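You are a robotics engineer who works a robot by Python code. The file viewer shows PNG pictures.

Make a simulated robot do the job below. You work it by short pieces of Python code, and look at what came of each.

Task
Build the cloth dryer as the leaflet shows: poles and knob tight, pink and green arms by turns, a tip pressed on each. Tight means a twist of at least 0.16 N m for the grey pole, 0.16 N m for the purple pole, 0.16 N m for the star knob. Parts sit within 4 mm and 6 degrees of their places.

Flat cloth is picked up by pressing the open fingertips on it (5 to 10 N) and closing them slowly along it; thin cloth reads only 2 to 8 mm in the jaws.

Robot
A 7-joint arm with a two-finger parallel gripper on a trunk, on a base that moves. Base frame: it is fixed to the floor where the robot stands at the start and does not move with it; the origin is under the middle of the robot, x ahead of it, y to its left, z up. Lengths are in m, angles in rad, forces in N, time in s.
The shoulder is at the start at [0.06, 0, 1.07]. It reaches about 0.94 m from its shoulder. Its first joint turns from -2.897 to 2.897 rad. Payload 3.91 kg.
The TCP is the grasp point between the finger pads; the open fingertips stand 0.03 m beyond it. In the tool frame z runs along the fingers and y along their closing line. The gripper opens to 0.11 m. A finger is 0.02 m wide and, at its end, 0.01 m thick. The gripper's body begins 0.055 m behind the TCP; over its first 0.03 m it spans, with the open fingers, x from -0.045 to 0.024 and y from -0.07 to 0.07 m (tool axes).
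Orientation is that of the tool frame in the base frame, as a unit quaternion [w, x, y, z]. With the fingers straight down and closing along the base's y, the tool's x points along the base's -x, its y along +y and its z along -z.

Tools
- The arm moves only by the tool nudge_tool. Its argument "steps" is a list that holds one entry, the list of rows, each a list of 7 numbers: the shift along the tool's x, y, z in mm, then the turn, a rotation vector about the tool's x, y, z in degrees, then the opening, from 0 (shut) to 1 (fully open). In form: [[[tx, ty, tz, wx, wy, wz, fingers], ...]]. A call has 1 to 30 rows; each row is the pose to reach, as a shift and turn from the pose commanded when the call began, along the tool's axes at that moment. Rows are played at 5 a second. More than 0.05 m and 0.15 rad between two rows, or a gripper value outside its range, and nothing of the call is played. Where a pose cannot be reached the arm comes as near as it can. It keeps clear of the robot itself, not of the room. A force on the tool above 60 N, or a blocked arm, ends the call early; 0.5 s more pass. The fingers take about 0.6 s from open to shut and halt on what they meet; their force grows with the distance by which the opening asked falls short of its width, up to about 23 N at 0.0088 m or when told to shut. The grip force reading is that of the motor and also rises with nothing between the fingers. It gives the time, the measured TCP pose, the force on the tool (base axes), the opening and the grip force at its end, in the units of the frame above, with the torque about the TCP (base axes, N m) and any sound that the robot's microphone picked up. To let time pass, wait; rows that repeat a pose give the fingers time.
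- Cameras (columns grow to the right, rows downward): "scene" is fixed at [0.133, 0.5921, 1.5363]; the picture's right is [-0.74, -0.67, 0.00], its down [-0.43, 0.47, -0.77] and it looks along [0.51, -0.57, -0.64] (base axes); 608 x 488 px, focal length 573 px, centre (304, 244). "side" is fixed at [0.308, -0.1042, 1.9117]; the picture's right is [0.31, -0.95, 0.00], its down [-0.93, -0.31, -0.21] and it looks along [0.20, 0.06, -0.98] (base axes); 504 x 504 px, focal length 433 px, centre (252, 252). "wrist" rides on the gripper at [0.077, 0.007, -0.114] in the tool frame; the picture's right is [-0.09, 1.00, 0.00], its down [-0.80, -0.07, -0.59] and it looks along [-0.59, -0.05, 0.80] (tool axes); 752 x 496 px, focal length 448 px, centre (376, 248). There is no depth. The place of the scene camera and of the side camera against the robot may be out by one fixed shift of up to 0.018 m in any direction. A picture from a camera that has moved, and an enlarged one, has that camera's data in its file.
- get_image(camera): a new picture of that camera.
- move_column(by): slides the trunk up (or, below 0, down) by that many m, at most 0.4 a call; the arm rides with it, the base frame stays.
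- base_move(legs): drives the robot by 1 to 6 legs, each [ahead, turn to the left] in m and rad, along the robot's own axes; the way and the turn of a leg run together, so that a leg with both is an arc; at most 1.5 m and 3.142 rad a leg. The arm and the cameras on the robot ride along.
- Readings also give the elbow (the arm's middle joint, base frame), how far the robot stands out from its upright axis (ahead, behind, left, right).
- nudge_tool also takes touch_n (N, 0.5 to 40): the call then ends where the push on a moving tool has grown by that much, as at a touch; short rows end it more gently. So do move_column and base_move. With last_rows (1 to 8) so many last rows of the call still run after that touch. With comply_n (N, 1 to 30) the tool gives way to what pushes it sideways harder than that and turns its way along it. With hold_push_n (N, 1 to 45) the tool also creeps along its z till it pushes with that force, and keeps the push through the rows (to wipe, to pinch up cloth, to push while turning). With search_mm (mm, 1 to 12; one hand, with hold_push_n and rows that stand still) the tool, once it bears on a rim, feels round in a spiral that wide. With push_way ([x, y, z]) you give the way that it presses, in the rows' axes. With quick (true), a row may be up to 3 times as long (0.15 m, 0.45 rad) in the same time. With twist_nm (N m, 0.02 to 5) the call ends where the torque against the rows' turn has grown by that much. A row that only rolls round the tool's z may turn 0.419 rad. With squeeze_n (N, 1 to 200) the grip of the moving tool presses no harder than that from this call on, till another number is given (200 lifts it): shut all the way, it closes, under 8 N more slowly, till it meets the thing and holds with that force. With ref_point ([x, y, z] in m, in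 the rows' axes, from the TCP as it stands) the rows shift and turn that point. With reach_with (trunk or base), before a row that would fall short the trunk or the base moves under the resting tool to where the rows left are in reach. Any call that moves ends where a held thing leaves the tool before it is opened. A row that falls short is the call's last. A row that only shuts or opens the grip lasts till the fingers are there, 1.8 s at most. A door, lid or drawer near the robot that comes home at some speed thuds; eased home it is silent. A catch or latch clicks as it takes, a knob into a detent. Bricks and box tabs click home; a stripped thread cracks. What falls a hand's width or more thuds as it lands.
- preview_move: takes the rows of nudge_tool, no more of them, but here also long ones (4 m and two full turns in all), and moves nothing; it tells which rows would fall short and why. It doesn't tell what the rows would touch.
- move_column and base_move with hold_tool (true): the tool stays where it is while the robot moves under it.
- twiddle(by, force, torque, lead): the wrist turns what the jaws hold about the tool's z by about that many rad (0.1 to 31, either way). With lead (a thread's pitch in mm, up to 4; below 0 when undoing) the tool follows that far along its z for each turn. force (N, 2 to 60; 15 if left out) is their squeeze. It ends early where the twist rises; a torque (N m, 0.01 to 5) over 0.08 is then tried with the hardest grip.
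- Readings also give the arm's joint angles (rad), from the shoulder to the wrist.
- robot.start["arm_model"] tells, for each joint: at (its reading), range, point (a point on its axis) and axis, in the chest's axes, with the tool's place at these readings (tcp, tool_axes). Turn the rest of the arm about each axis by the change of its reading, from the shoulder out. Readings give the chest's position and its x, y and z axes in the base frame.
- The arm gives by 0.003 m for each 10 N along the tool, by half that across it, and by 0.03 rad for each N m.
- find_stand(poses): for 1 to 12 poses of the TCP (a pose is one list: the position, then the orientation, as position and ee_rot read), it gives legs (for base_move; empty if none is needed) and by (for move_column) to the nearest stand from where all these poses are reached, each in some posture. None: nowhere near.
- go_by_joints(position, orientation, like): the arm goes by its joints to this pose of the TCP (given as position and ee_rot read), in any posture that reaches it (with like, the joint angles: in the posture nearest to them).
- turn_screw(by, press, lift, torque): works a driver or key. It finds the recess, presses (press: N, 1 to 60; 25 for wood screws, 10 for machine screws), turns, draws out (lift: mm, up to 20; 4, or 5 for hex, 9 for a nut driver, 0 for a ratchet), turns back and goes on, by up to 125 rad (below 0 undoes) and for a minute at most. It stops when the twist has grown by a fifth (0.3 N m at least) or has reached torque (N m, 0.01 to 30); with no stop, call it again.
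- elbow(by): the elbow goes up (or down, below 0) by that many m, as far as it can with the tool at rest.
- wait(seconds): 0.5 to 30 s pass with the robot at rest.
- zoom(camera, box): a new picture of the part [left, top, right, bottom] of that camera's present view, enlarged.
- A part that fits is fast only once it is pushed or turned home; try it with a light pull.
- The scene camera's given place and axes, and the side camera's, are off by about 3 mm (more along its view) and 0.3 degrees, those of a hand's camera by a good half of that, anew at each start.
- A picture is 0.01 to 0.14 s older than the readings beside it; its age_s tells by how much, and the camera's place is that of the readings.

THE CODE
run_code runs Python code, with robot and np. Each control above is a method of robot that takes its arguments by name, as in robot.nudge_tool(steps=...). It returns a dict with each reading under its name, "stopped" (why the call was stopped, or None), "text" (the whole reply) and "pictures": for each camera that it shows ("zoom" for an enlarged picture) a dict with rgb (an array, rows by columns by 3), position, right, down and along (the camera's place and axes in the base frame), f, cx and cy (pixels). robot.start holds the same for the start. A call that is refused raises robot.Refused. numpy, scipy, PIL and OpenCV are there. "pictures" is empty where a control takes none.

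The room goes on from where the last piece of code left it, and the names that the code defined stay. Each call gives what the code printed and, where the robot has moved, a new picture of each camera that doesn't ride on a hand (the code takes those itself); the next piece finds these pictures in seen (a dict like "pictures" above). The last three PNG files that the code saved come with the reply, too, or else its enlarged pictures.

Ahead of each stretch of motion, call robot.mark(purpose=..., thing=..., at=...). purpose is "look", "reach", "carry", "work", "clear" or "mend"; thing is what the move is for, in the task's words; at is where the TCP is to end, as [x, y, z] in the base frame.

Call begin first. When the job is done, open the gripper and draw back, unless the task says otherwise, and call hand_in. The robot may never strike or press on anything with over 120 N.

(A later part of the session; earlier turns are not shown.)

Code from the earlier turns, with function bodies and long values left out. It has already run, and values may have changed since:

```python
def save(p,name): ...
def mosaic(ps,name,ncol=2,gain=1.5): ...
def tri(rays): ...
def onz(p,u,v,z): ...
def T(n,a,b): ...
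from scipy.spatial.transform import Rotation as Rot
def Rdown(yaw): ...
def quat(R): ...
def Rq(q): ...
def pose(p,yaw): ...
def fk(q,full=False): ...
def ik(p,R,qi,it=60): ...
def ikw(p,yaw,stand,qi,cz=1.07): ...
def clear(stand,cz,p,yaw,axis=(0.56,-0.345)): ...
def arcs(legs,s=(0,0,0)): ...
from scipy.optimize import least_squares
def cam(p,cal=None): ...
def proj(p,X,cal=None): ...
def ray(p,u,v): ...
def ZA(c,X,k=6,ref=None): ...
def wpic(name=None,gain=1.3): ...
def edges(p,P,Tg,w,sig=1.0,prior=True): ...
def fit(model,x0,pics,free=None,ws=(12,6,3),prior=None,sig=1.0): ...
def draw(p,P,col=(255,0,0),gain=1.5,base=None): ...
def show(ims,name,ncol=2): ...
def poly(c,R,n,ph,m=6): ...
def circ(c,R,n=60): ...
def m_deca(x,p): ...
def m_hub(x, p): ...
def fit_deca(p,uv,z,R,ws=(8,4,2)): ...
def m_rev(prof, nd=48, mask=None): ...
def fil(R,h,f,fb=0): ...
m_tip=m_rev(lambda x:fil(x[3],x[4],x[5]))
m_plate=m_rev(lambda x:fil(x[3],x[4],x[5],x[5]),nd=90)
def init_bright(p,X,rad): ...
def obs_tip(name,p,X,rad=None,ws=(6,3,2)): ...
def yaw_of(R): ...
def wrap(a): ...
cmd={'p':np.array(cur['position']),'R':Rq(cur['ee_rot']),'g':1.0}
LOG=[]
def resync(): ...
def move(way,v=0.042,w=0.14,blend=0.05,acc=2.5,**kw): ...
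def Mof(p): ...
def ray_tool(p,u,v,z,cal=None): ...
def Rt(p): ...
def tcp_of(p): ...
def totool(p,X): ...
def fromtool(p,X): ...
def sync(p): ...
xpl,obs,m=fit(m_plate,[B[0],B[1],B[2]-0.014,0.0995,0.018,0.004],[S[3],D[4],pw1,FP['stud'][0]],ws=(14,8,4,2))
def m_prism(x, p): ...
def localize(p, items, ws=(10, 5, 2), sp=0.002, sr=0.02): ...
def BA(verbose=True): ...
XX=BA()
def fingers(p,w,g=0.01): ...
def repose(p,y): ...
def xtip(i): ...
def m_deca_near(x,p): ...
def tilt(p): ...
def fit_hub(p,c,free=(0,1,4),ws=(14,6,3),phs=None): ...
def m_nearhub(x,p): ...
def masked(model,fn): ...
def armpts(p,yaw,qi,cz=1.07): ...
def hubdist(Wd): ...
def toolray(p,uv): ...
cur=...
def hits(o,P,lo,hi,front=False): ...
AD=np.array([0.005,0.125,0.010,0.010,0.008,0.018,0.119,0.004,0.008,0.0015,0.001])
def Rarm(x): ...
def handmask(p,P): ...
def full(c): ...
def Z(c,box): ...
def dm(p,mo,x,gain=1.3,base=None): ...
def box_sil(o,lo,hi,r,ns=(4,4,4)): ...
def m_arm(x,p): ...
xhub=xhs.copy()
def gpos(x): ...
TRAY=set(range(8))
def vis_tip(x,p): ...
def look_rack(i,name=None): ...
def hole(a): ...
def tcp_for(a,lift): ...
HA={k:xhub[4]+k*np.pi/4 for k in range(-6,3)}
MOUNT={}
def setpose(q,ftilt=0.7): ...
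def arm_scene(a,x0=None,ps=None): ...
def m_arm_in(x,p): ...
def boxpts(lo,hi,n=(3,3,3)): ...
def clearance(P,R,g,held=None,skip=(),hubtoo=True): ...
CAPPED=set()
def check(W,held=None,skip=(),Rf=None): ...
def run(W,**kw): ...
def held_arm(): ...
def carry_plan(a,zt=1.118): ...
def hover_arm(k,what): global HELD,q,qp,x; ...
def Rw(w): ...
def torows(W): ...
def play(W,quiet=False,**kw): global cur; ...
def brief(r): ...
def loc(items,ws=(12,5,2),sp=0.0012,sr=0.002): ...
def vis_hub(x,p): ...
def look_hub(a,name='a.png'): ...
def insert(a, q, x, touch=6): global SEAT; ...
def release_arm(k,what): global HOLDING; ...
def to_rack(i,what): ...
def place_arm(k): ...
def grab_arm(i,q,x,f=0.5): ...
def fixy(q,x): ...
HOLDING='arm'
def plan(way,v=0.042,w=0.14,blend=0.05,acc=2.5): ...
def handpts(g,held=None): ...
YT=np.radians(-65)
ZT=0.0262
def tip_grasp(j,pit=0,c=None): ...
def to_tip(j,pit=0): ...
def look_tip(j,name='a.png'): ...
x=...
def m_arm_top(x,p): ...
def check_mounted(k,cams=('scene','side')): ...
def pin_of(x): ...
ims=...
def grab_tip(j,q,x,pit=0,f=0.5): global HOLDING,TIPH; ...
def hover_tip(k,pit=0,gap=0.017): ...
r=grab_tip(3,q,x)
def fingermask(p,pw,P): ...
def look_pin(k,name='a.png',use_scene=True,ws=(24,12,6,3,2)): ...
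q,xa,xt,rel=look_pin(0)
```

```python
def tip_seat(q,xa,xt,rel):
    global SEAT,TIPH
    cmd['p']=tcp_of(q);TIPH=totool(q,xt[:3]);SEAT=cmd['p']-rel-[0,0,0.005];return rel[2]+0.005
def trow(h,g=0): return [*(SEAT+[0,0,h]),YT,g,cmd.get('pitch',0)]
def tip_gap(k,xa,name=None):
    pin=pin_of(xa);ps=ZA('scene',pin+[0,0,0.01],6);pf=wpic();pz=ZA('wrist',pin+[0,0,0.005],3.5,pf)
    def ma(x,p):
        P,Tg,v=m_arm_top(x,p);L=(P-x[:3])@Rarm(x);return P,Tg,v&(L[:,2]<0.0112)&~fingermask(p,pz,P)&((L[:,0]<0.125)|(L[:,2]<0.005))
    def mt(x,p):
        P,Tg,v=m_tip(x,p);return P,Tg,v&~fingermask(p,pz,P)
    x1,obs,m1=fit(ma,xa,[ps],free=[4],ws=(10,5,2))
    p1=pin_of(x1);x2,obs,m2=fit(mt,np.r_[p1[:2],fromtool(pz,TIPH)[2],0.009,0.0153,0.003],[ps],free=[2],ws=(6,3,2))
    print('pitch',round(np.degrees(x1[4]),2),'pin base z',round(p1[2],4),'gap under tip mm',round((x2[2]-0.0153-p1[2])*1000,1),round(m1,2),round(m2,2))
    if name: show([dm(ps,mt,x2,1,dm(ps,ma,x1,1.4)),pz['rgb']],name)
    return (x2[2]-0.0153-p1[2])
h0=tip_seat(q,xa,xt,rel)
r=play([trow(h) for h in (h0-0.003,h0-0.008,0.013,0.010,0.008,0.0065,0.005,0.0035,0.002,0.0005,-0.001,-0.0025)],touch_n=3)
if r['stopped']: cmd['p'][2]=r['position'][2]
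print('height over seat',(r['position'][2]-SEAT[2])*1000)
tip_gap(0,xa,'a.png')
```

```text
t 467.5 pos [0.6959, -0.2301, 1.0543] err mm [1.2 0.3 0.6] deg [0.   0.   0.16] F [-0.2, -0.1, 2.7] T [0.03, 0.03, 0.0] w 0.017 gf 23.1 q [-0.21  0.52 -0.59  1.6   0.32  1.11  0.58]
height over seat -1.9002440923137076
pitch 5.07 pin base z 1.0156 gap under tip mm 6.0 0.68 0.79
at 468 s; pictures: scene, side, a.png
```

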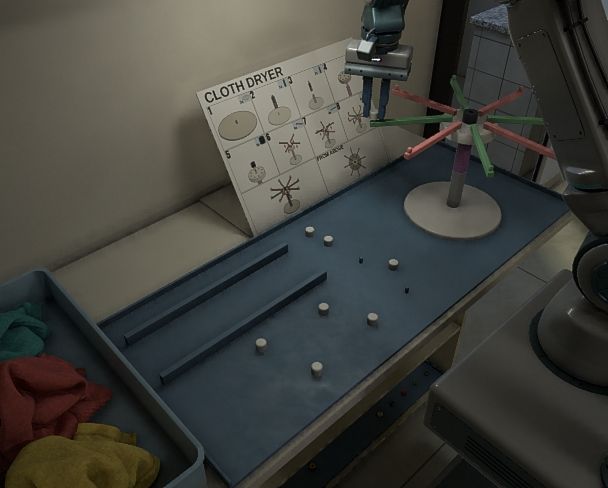

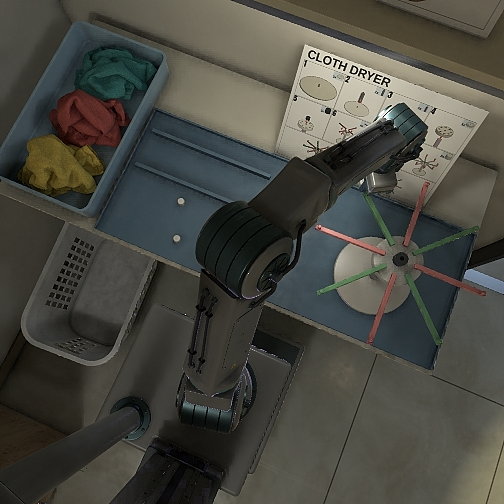

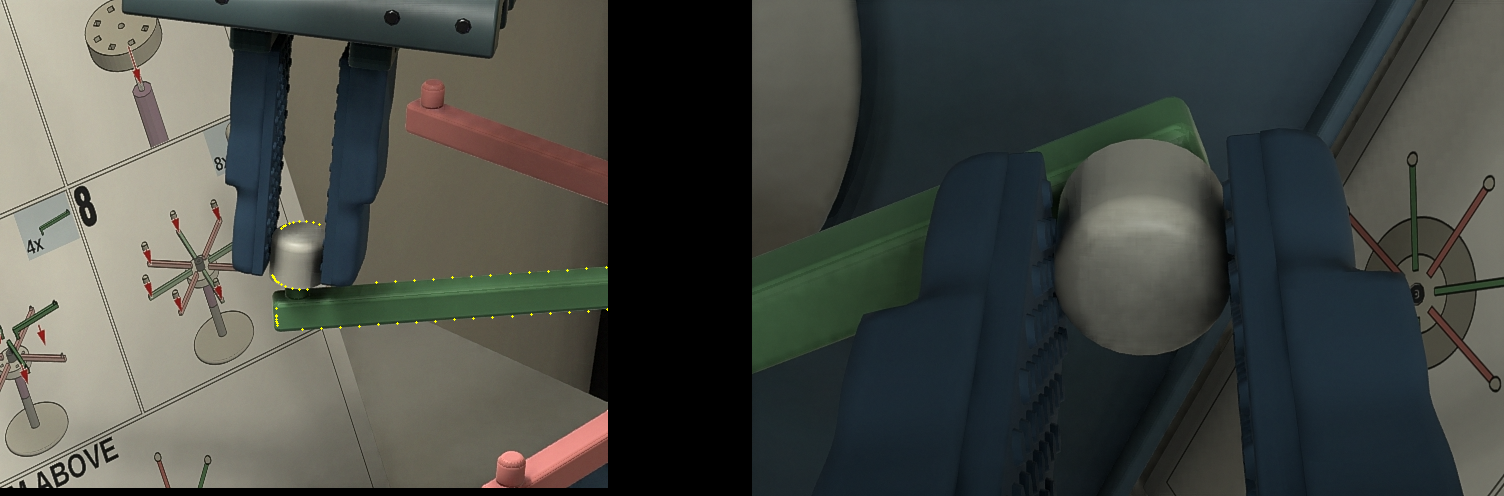

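```python
xa1=xa.copy();xa1[4]=np.radians(5.07);keep=MOUNT[0].copy();MOUNT[0]=xa1
q1,xa1,xt1,rel1=look_pin(0,'b.png',ws=(12,6,3,2));MOUNT[0]=xa
ph=ZA('scene',xhub[:3],6);x,obs,m=fit(vis_hub,xhub,[ph],free=[0,2],ws=(6,3,2));print('hub',(x-xhub)[:3]*1000,m)
pp=ZA('scene',xpl[:3],5);x,obs,m=fit(m_plate,xpl,[pp],free=[0,2],ws=(6,3,2));print('plate',(x-xpl)[:3]*1000,m)
for k in (1,-1,2,-5):
    x0=MOUNT[k];p=ZA('scene',pin_of(x0)-0.04*np.array([np.cos(x0[3]),np.sin(x0[3]),0]),6);x,obs,m=fit(m_arm_top,x0,[p],free=[4],ws=(10,5,2));print(k,np.degrees(x[4]),m)
mosaic([ph,ZA('scene',hole(HA[0])+[0.03,0.03,0],6)],'a.png',2,1.4)
```

```text
y [-0.3 -0.2 -0.2  0.7  0.7 -0.2  0.  -0.  -0.   7.6] res [np.float64(0.17), np.float64(0.27)] tip bottom - pin [-0.14 -0.43  0.98] true-cmd [0.9 0.6 1.2] rot [0.02 0.01 0.22]
hub [ 0.5915  0.     -0.4079] 0.158937461246665
plate [ 0.5671  0.     -0.0345] 0.49745136869941653
1 2.2120856048621675 0.3810907696434204
-1 2.0833563099250334 0.6325688687686937
2 2.025784480219056 0.428590987644951
-5 1.8416393847706025 0.4371137606765911
at 468 s; pictures: b.png, a.png
```

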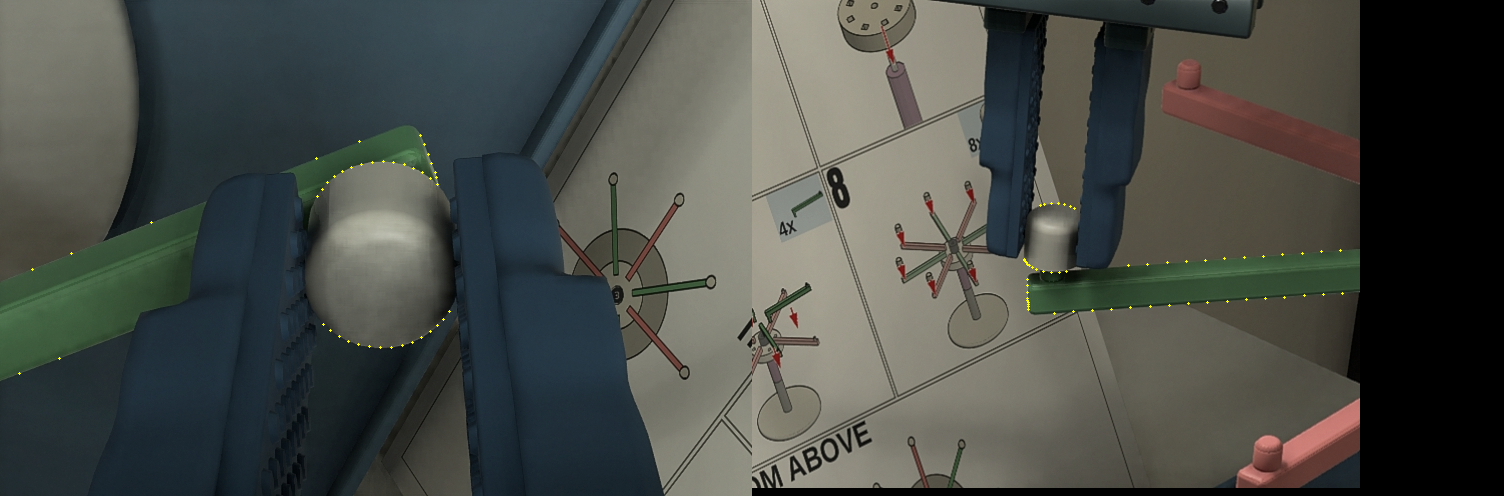

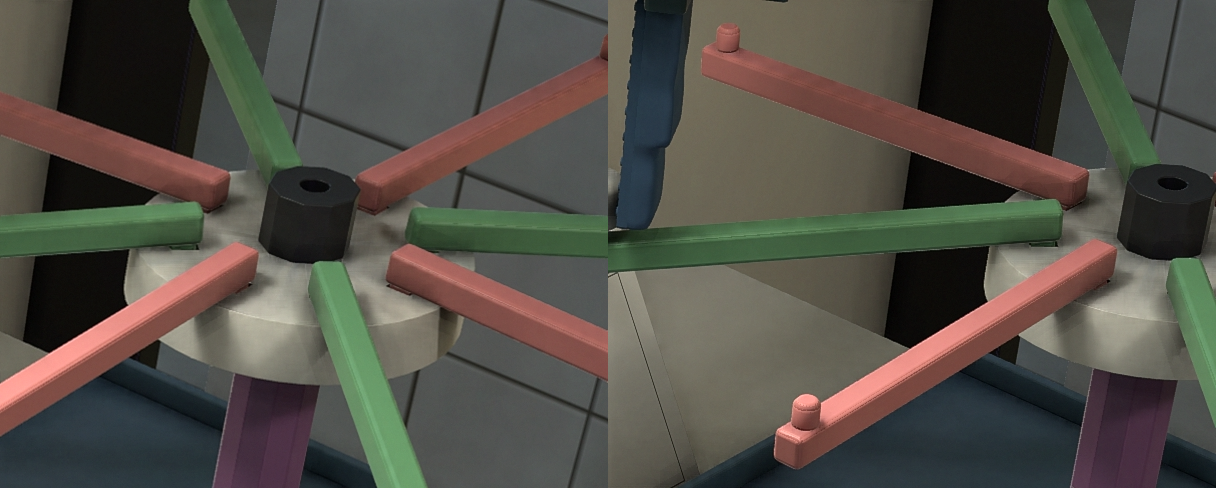

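```python
robot.mark(purpose='work',thing='tip',at=[float(v) for v in SEAT])
SEAT=SEAT+[0.0002,0.0004,0]
r=play([trow(h) for h in (-0.0035,-0.0045,-0.0055,-0.0055,-0.0055)])
xa1[4]=np.radians(5.8)
tip_gap(0,xa1,'a.png')
```

```text
t 468.6 pos [0.6947, -0.2306, 1.0518] err mm [-0.2 -0.6  1.1] deg [0.   0.   0.16] F [-0.13, 0.27, 3.38] T [-0.05, -0.02, 0.04] w 0.017 gf 23.1 q [-0.21  0.53 -0.58  1.61  0.32  1.1   0.57]
pitch 5.97 pin base z 1.0132 gap under tip mm 5.6 0.5 0.58
at 469 s; pictures: scene, side, a.png
```

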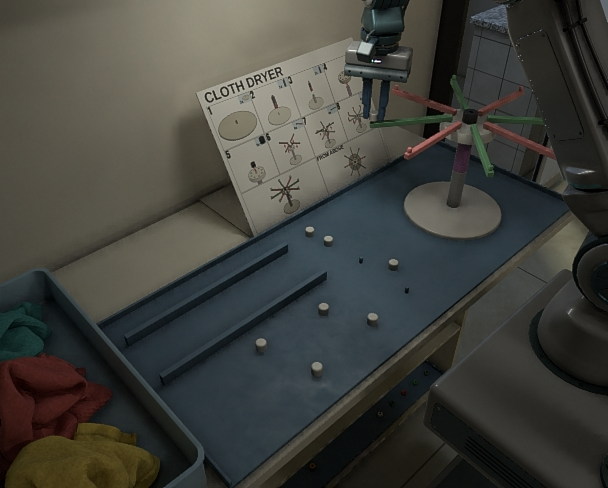

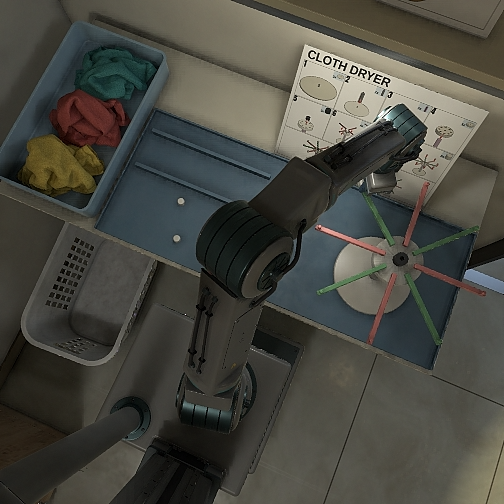

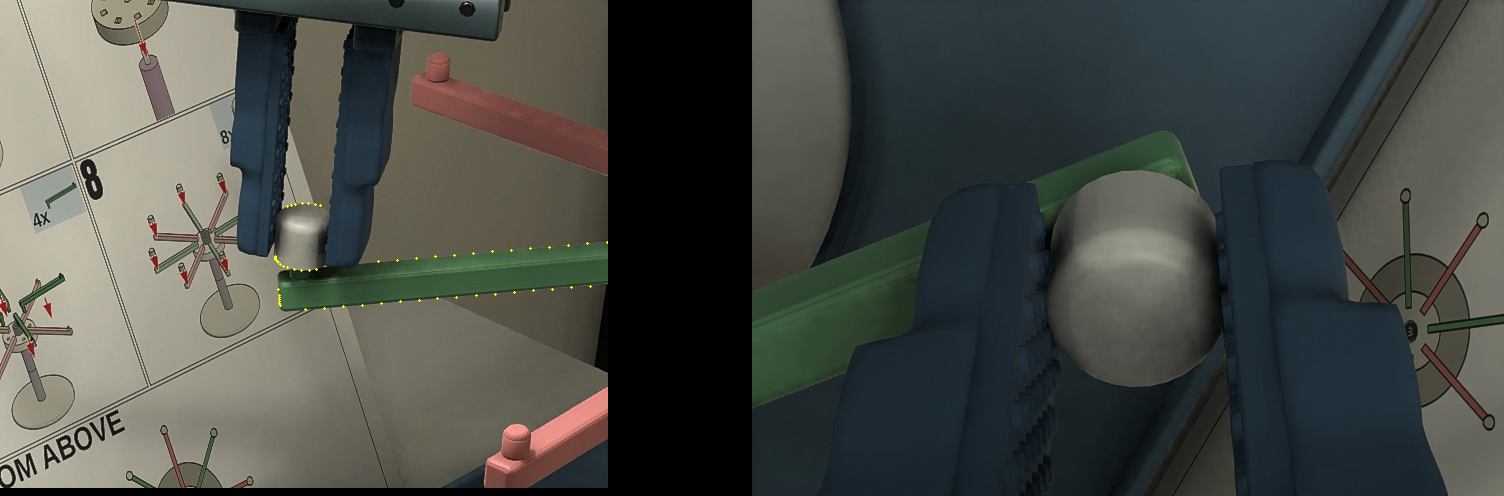

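```python
def playR(L,quiet=False,**kw):
    global cur
    rows=[[float(v) for v in (*(cmd['R'].T@(p-cmd['p'])*1000),*np.degrees(Rot.from_matrix(cmd['R'].T@R).as_rotvec()),g)] for p,R,g in L]
    r=robot.nudge_tool(steps=[rows],**kw);cur=r
    cmd.update(p=np.array(L[-1][0]),R=L[-1][1],g=L[-1][2]);LOG.append((dict(cmd),r['position'],r['ee_rot'],r['force'],r['stopped']))
    if not quiet: brief(r)
    return r
def lean(k,th): return Rot.from_rotvec(th*np.array([-np.sin(HA[k]),np.cos(HA[k]),0])).as_matrix()
R0t=cmd['R'].copy();TB=TIPH+R0t.T@[0,0,-0.0153];bot=cmd['p']+R0t@TB
def leanrow(k,b,th,g=0):
    R=lean(k,np.radians(th))@R0t;return (b-R@TB,R,g)
r=playR([leanrow(0,bot,th) for th in (1.5,3.5,5.3,6,6,6,6)])
def tip_gap(k,xa,name=None,th=0):
    pin=pin_of(xa);ps=ZA('scene',pin+[0,0,0.01],6);pf=wpic();pz=ZA('wrist',pin+[0,0,0.005],3.5,pf)
    def ma(x,p):
        P,Tg,v=m_arm_top(x,p);L=(P-x[:3])@Rarm(x);return P,Tg,v&(L[:,2]<0.0112)&~fingermask(p,pz,P)&((L[:,0]<0.125)|(L[:,2]<0.005))
    def mt(x,p):
        P,Tg,v=m_tip(x,p);return P,Tg,v&~fingermask(p,pz,P)
    x1,obs,m1=fit(ma,xa,[ps],free=[4],ws=(10,5,2))
    p1=pin_of(x1);tp=fromtool(pz,TIPH);x2,obs,m2=fit(mt,np.r_[p1[:2]+0.014*np.sin(np.radians(th))*np.array([np.cos(HA[k]),np.sin(HA[k])]),tp[2],0.009,0.0153,0.003],[ps],free=[2],ws=(6,3,2))
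    print('pitch',round(np.degrees(x1[4]),2),'pin base z',round(p1[2],4),'gap under tip mm',round((x2[2]-0.0153-p1[2])*1000,1),'by hand',round((tp[2]-0.0153-p1[2])*1000,1),round(m1,2),round(m2,2))
    if name: show([dm(ps,mt,x2,1,dm(ps,ma,x1,1.4)),pz['rgb']],name)
    return x1,(x2[2]-0.0153-p1[2])
xa1,gap=tip_gap(0,xa1,'a.png',6)
```

```text
t 470.1 pos [0.6979, -0.2289, 1.0498] err mm [ 0.3 -1.2 -0.7] deg [-0.02 -0.46  0.28] F [-0.11, -0.5, 3.51] T [-0.03, -0.04, 0.01] w 0.017 gf 23.3 q [-0.26  0.57 -0.61  1.56  0.24  1.15  0.64]
pitch 6.29 pin base z 1.0124 gap under tip mm 5.2 by hand 3.5 0.54 0.31
at 470 s; pictures: scene, side, a.png
```

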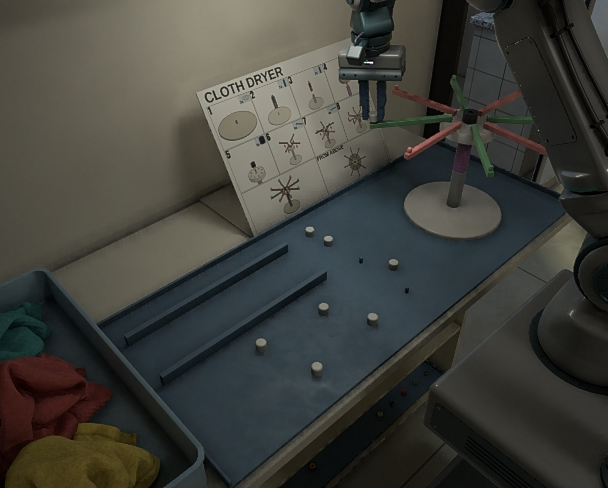

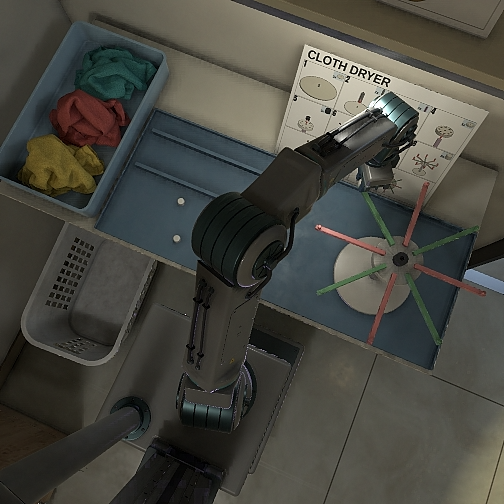

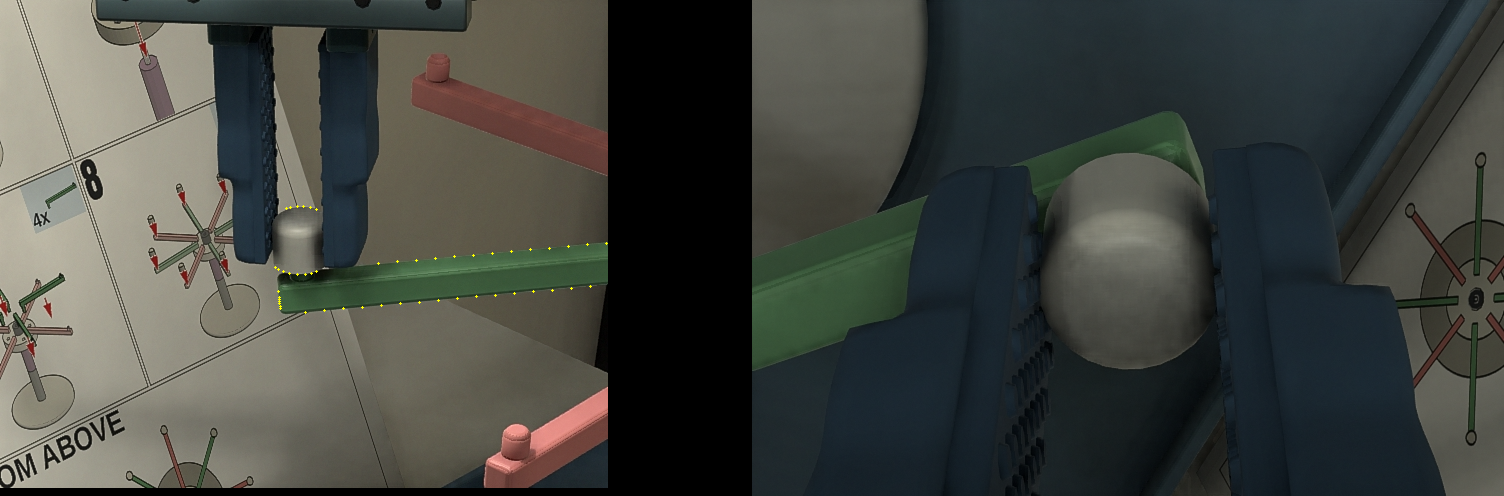

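```python
def follow(k,b0,th0,dz):
    # tip's underside and lean after pushing dz further down, following the arm's swing about the hub's rim
    th=th0+np.degrees(dz*0.8/0.14);u=np.array([np.cos(HA[k]),np.sin(HA[k]),0])
    r=lambda t:0.125*np.cos(np.radians(t))+0.015*np.sin(np.radians(t))
    return b0+u*(r(th)-r(th0))-[0,0,dz],th
b6=bot.copy()
r=playR([leanrow(0,*follow(0,b6,6,d)) for d in (0.0015,0.003,0.0045,0.006,0.006,0.006,0.006)],touch_n=8)
xa1[4]=np.radians(8);xa1,gap=tip_gap(0,xa1,'a.png',8)
mosaic([ZA('scene',xhub[:3],6)],'b.png',1,1.4)
```

```text
t 471.8 pos [0.6982, -0.2268, 1.0463] err mm [-0.3  0.2  2. ] deg [-0.06 -0.17  0.15] F [-0.08, -0.31, 6.05] T [-0.03, 0.03, 0.0] w 0.017 gf 23.1 q [-0.26  0.59 -0.62  1.55  0.22  1.17  0.66]
pitch 7.16 pin base z 1.0103 gap under tip mm 3.3 by hand 3.8 0.69 0.53
at 472 s; pictures: scene, side, a.png, b.png
```

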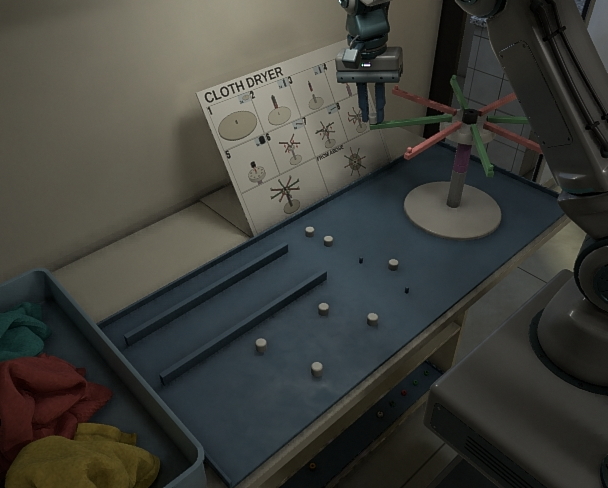

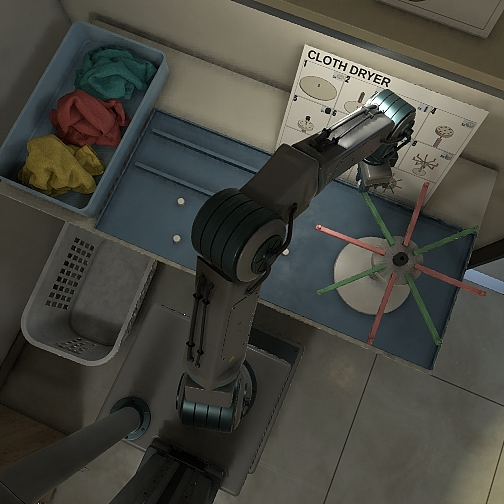

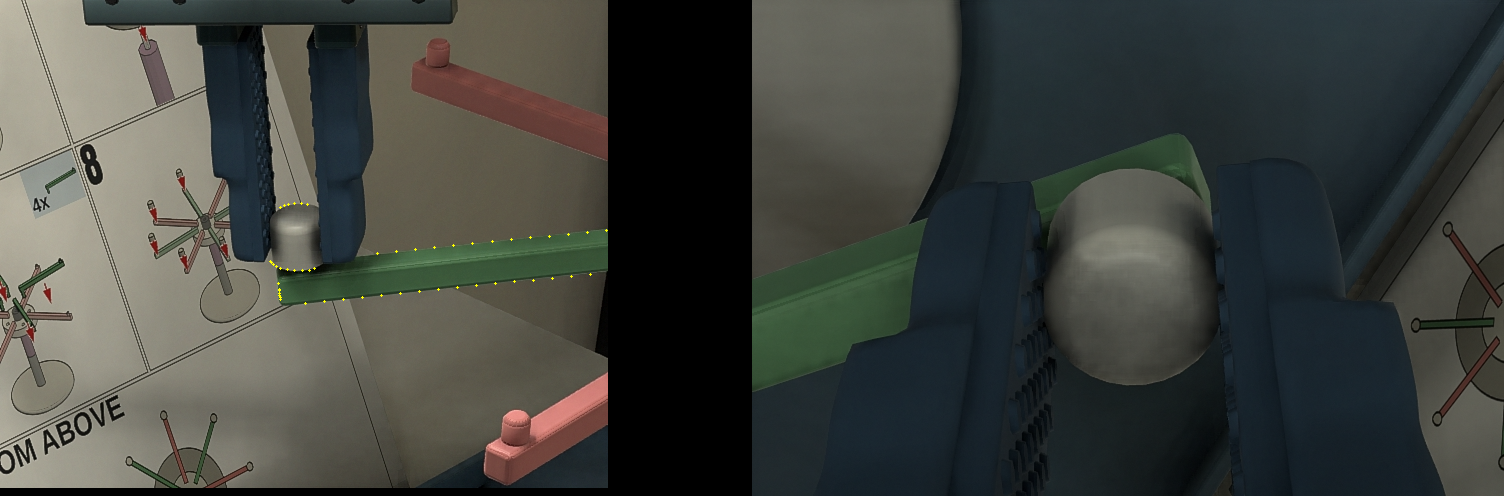

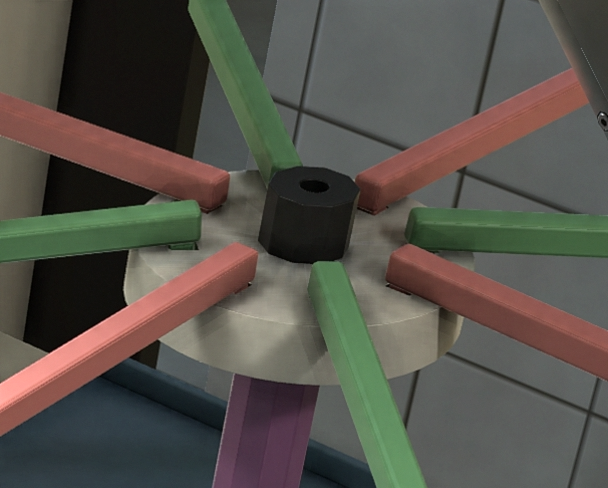

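```python
b8,_=follow(0,b6,6,0.006)
ax8=lean(0,np.radians(4))@[0,0,-1]
r=playR([leanrow(0,b8+ax8*d,8) for d in (0.0015,0.003,0.0045,0.006,0.007,0.007,0.007,0.007)],touch_n=8)
xa1,gap=tip_gap(0,xa1,'a.png',8)
pp=ZA('scene',xpl[:3],5);x,obs,m=fit(m_plate,xpl,[pp],free=[0,2],ws=(6,3,2));print('plate',(x-xpl)[:3]*1000,m)
ph=ZA('scene',xhub[:3],6);x,obs,m=fit(vis_hub,xhub,[ph],free=[0,2],ws=(6,3,2));print('hub',(x-xhub)[:3]*1000,m)
mosaic([ph],'b.png',1,1.4)
```

```text
t 473.6 pos [0.6988, -0.2267, 1.0397] err mm [0.7 0.6 2.4] deg [-0.1  -0.3   0.16] F [-0.56, -1.02, 8.2] T [-0.04, 0.05, 0.03] w 0.017 gf 22.9 q [-0.26  0.6  -0.62  1.55  0.23  1.16  0.66]
   > heard: snap
pitch 7.81 pin base z 1.0087 gap under tip mm -0.6 by hand -0.5 0.66 0.49
plate [ 0.5519  0.     -0.0493] 0.48548828865322596
hub [ 0.7796  0.     -0.6831] 0.24665189506738308
at 474 s; pictures: scene, side, a.png, b.png
```

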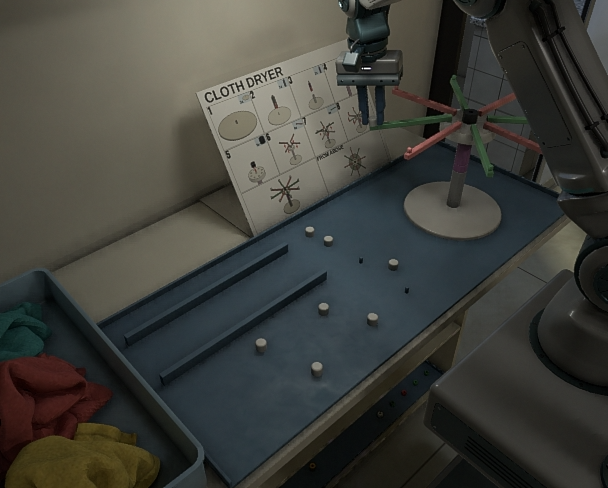

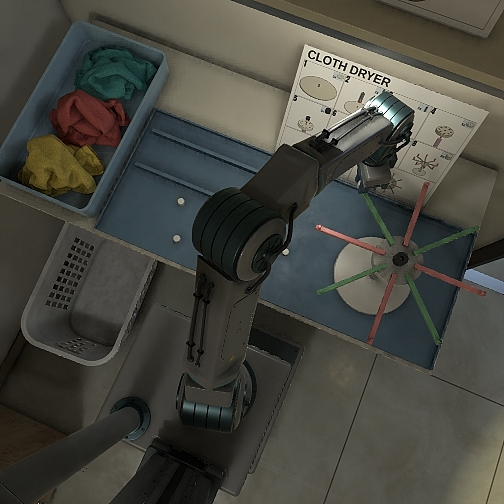

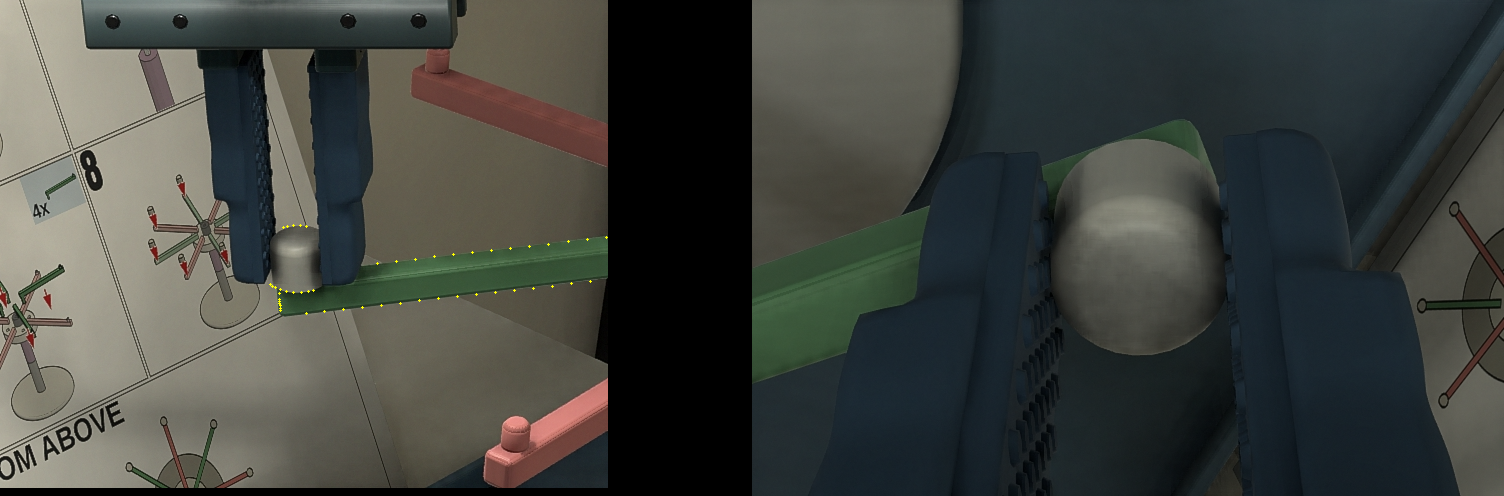

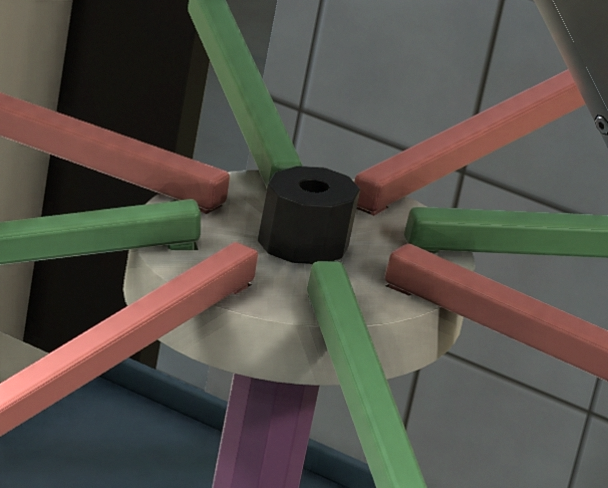

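```python
bnow=b8+ax8*0.007;brest=pin_of(xa)+[0,0,-0.0008]
print(bnow,brest)
robot.mark(purpose='clear',thing='tip',at=[float(v) for v in SEAT+[0,0,0.035]])
L=[leanrow(0,bnow+(brest-bnow)*f,th) for f,th in ((0.15,7.7),(0.4,6.8),(0.65,5),(0.87,3.3),(1,2.5))]
L+=[leanrow(0,brest,2.5,0.28),leanrow(0,brest+[0,0,0.001],2.5,0.28),leanrow(0,brest+[0,0,0.006],2,0.28),leanrow(0,brest+[0,0,0.02],1,0.28),leanrow(0,brest+[0,0,0.038],0,0.28)]
r=playR(L);CAPPED.add(0);HOLDING=None
def check_capped(k,name=None,cam_='scene'):
    x0=MOUNT[k].copy();c=x0[:3]+0.075*np.array([np.cos(x0[3]),np.sin(x0[3]),0.05]);ps=ZA(cam_,c,5.5)
    def ma(x,p):
        P,Tg,v=m_arm(x,p);L=(P-x[:3])@Rarm(x);return P,Tg,v&(L[:,2]>-0.0001)&(L[:,2]<0.0112)&(L[:,0]<0.125)
    x1,obs,m1=fit(ma,x0,[ps],free=[2,4],ws=(10,5,2),prior=lambda x:[(x[2]-x0[2])/0.002])
    p1=pin_of(x1);x2,obs,m2=fit(m_tip,np.r_[p1+Rarm(x1)@[0,0,0.0153],0.009,0.0153,0.003],[ps],free=[2],ws=(6,3,2))
    print('arm',k,'peg height',round((x1[2]-xhub[2])*1000,1),'pitch',round(np.degrees(x1[4]),2),'tip gap',round((x2[2]-0.0153-p1[2])*1000,1),round(m1,2),round(m2,2))
    im=dm(ps,m_tip,x2,1,dm(ps,ma,x1,1.4))
    if name: show([im],name,1)
    return im
MOUNT[0]=xa;check_capped(0,'a.png')
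```

```text
[ 0.6952 -0.2319  1.0042] [ 0.6953 -0.2321  1.0219]
t 476.3 pos [0.6959, -0.2291, 1.094] err mm [1.3 1.4 0.6] deg [-0.16 -0.04  0.16] F [-0.2, -0.3, -0.2] T [-0.03, 0.02, 0.0] w 0.0313 gf 0.0 q [-0.21  0.48 -0.6   1.54  0.28  1.2   0.6 ]
arm 0 peg height 2.4 pitch 2.58 tip gap -0.2 0.34 0.56
at 476 s; pictures: scene, side, a.png
```

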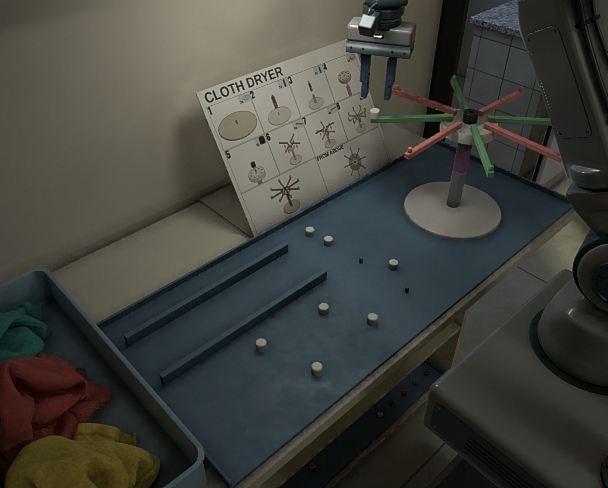

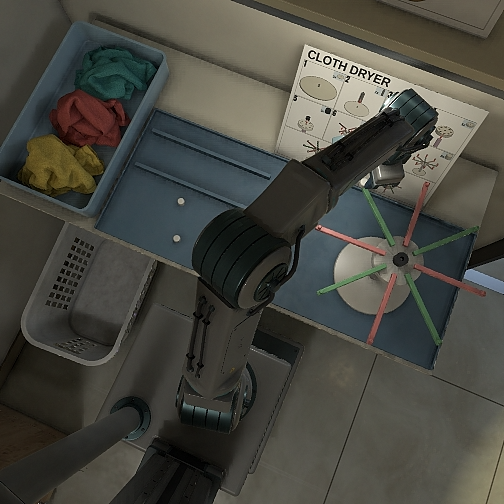

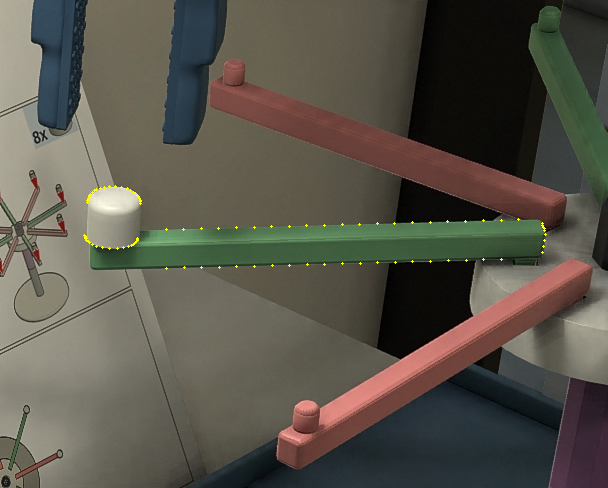

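```python
cmd['yaw']=YT;cmd['pitch']=0
if to_tip(1):
    q,x,m2=look_tip(1)
    for k in (-1,-2):
        x0=np.r_[hole(HA[k])+[0.0001,0.0007,0.0007],HA[k],0.038,0];p=ZA('side',pin_of(x0),6)
        xx,obs,m=fit(m_arm_top,x0,[p],free=[3],ws=(6,3,2));print(k,np.degrees(xx[3]-HA[k]),m);MOUNT[k]=xx
```

```text
rows 10 clear mm {'arm0': (22, 0)}
t 478.7 pos [0.6826, -0.0889, 0.8641] err mm [ 0.8  0.7 -1. ] deg [-0.06 -0.1   0.16] F [0.2, 0.2, -0.1] T [-0.03, 0.01, 0.0] w 0.0357 gf 0.1 q [-0.36  0.72 -0.39  1.88  0.45  0.63  0.72]
n 2 y [-0.7 -0.2 -2.   0.5  0.9 -0.9] 0.25 true-cmd [ 0.5  1.  -1. ] rot err [ 0.05 -0.03  0.12] resid [-0. -0.] 0.25
-1 -0.07533253668247543 0.3292289993456341
-2 0.14429150300724744 0.3378026787658438
at 479 s; pictures: scene, side, a.png
```

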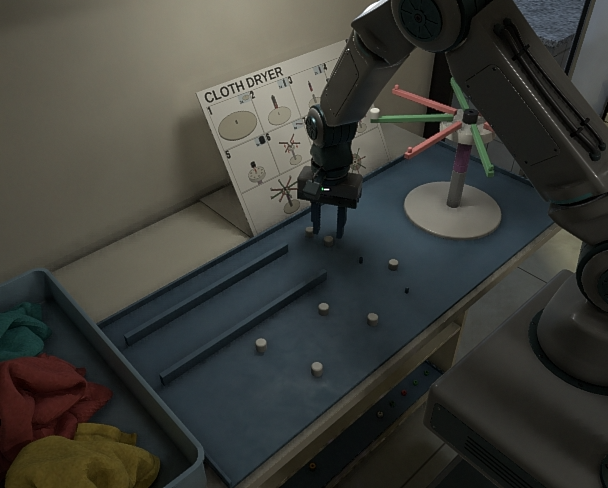

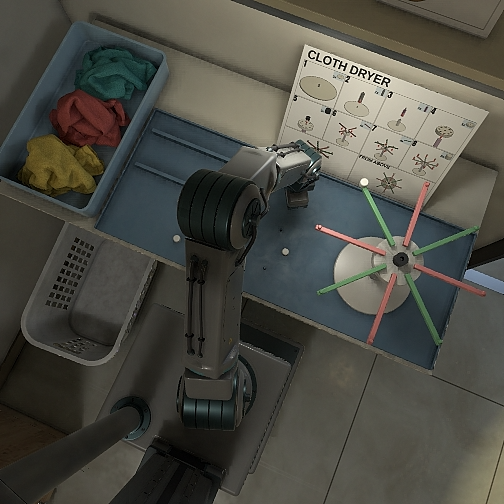

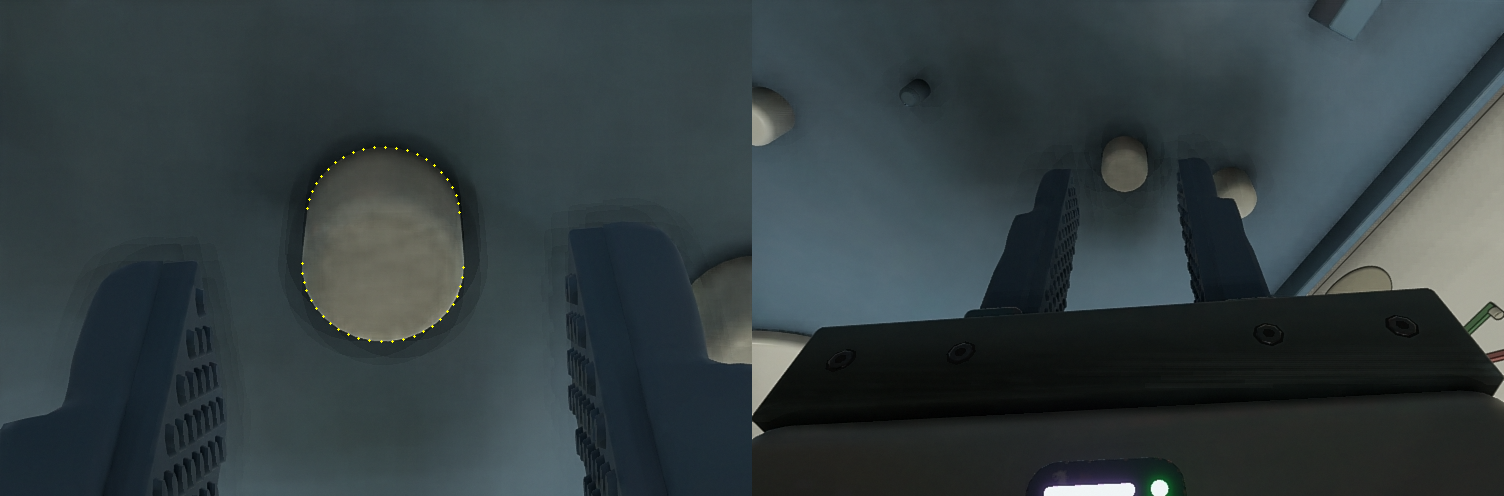

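```python
def hover_tip(k,pit=0,gap=0.017):
    g=cmd['p'].copy();R=Rw([0,0,0,YT,0,pit]);pin=pin_of(MOUNT[k])
    t=pin+[0,0,0.008+gap+0.0153]-R@TIPH
    zt=1.115
    if g[1]<-0.06: way=[(g[0],g[1]+(0.004 if pit else 0),0.87,YT,0,pit),(g[0],g[1]+(0.03 if pit else 0.0),zt)]
    else: way=[(g[0],g[1],0.92,YT,0,pit),(g[0]+0.25*(t[0]-g[0]),min(g[1],-0.06) if g[1]<-0.02 else -0.06,zt)]
    W=plan(way+[(t[0],t[1],zt),t],v=0.046,w=0.148,blend=0.05,acc=2)
    b=check(W,'tip',Rf=Rw)
    if min([v for n,(v,_) in b.items() if n!='arm%d'%k])<0.015 or b['arm%d'%k][0]<0.008: print('too close');return None
    pv=robot.preview_move(steps=[torows(W[:30])])['text']
    if pv!='every row is in reach': print(pv);return None
    robot.mark(purpose='carry',thing='tip',at=[float(v) for v in t-[0,0,0.008+gap]])
    return run(W)
r=grab_tip(1,q,x)
if 0.014<r['grip_width']<0.02 and hover_tip(-1): q,xa,xt,rel=look_pin(-1)
```

```text
t 480.6 pos [0.6827, -0.0908, 0.8424] err mm [ 0.9 -1.2  0.3] deg [-0.06 -0.1   0.16] F [0.01, 0.07, 0.26] T [0.02, -0.02, 0.0] w 0.0169 gf 23.3 q [-0.34  0.76 -0.37  1.88  0.47  0.59  0.7 ]
tip top in tool [-0.4  0.  18.6] planned [ 0.   0.  18.6] 0.66
rows 15 clear mm {'arm-1': (11, 14), 'arm0': (37, 9)}
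t 484.1 pos [0.7354, -0.3618, 1.0818] err mm [-0.9 -0.5  0.2] deg [ 0.1  -0.06  0.16] F [0.5, 0.6, -0.2] T [-0.01, 0.0, -0.03] w 0.0169 gf 23.1 q [ 0.08  0.75 -0.58  1.14  0.39  1.36  0.41]
y [-0.6  0.3 -0.1  0.9 -1.3 -0.5 -0.3 -0.1  0.7  2.5] res [np.float64(0.18), np.float64(0.38)] tip bottom - pin [-0.87  1.23 20.31] true-cmd [0.1 0.2 0.5] rot [ 0.11 -0.08  0.26]
at 484 s; pictures: scene, side, a.png
```

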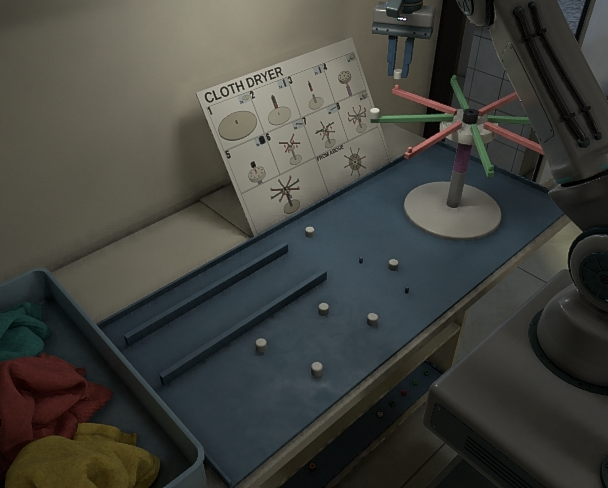

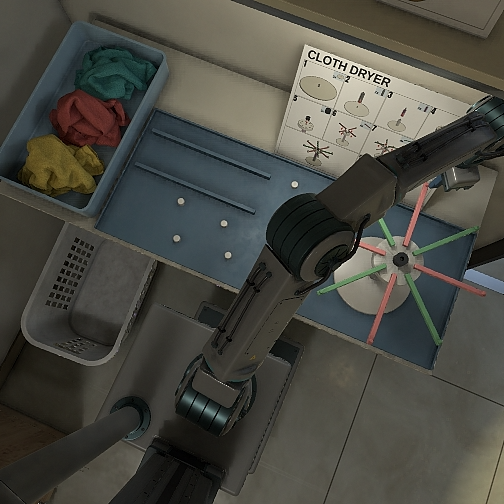

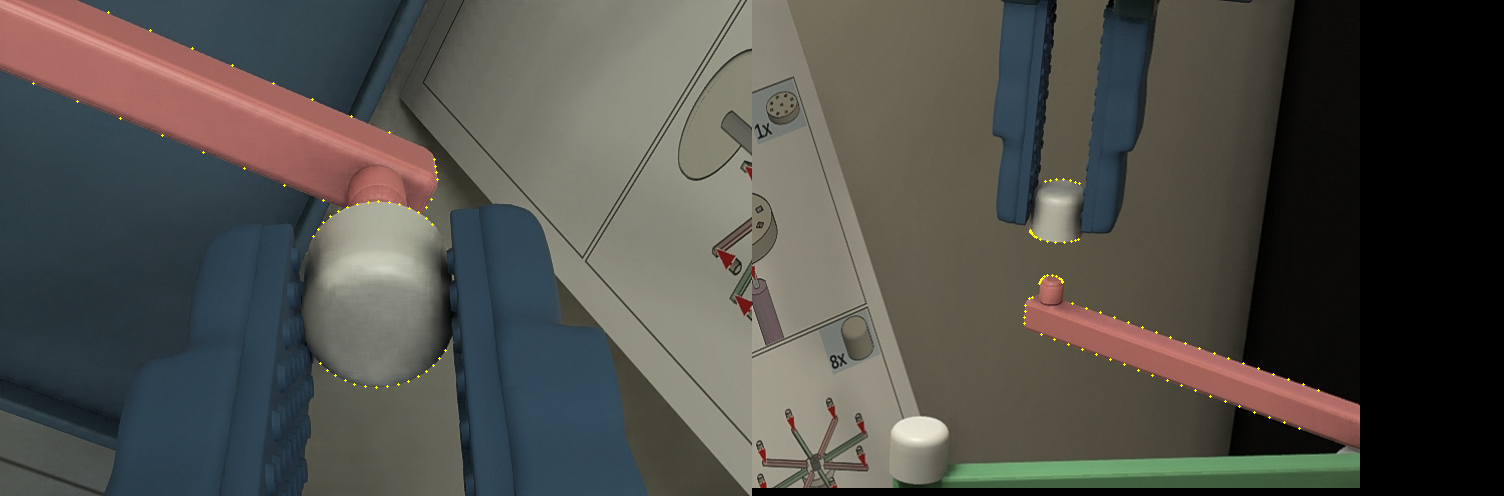

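```python
def press_tip(k,q,xa,xt,rel):
    global R0t,TB,TIPH,PB
    cmd['p']=tcp_of(q);TIPH=totool(q,xt[:3]);R0t=cmd['R'].copy()
    b0=xt[:3]-[0,0,0.0153];TB=(b0-cmd['p'])@R0t
    PB=b0-rel-[0,0,0.005];h0=rel[2]+0.005;u=np.array([np.cos(HA[k]),np.sin(HA[k]),0])
    prof=[(h0-0.003,0.3,0),(h0-0.008,1,0),(0.012,1.7,0),(0.008,2.2,0),(0.0055,2.4,0),(0.003,3.2,0.1),(0,4.2,0.2),(-0.003,5.2,0.2),(-0.006,6.1,0.2),(-0.009,6.8,0.2),(-0.012,7.3,0.2),(-0.015,7.6,0.2),(-0.0175,7.8,0.2),(-0.019,7.8,0.2),(-0.019,7.8,0.2)]
    L=[leanrow(k,PB+[0,0,h]+u*o/1000,th) for h,th,o in prof]
    rows=[[float(v) for v in (*(cmd['R'].T@(p-cmd['p'])*1000),*np.degrees(Rot.from_matrix(cmd['R'].T@R).as_rotvec()),g)] for p,R,g in L]
    pv=robot.preview_move(steps=[rows])['text']
    if pv!='every row is in reach': print(pv);return False
    robot.mark(purpose='work',thing='tip',at=[float(v) for v in L[-1][0]])
    r=playR(L,touch_n=14);MOUNT[k]=xa
    x1=xa.copy();x1[4]=np.radians(7.8);tip_gap(k,x1,'b.png',7.8)
    return 'snap' in r['text'] and not r['stopped']
def release_tip(k):
    global HOLDING
    bnow=cmd['p']+cmd['R']@TB;lev=PB+[0,0,0.0052]
    robot.mark(purpose='clear',thing='tip',at=[float(v) for v in leanrow(k,lev+[0,0,0.035],0)[0]])
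    L=[leanrow(k,bnow+(lev-bnow)*f,th) for f,th in ((0.12,7.5),(0.35,6.4),(0.6,4.2),(0.82,1.8),(0.97,0),(1,-0.3))]
    L+=[leanrow(k,lev,-0.3,0.28),leanrow(k,lev+[0,0,0.001],-0.3,0.28),leanrow(k,lev+[0,0,0.005],0,0.28),leanrow(k,lev+[0,0,0.018],0,0.28),leanrow(k,lev+[0,0,0.035],0,0.28)]
    r=playR(L);CAPPED.add(k);HOLDING=None;return r
ok=press_tip(-1,q,xa,xt,rel);print(ok)
if ok: release_tip(-1);check_capped(-1,'a.png')
```

```text
t 487.2 pos [0.7415, -0.3623, 1.0421] err mm [-0.7  0.4  4.6] deg [ 0.04 -0.06 -0.12] F [-0.1, 0.8, 9.7] T [0.0, 0.09, -0.02] w 0.0169 gf 23.1 q [ 0.11  0.88 -0.57  1.02  0.36  1.46  0.45]
   > heard: snap
pitch 7.44 pin base z 1.0093 gap under tip mm -1.4 by hand -1.7 1.05 0.95
True
t 490.0 pos [0.7366, -0.3623, 1.097] err mm [-0.7  0.   0.1] deg [-0.03 -0.25 -0.25] F [0.1, 0.9, -0.3] T [-0.01, 0.02, 0.01] w 0.0306 gf 0.1 q [ 0.1   0.74 -0.57  1.1   0.38  1.39  0.42]
arm -1 peg height 0.2 pitch 2.26 tip gap -0.2 0.33 0.7
at 490 s; pictures: scene, side, b.png, a.png
```

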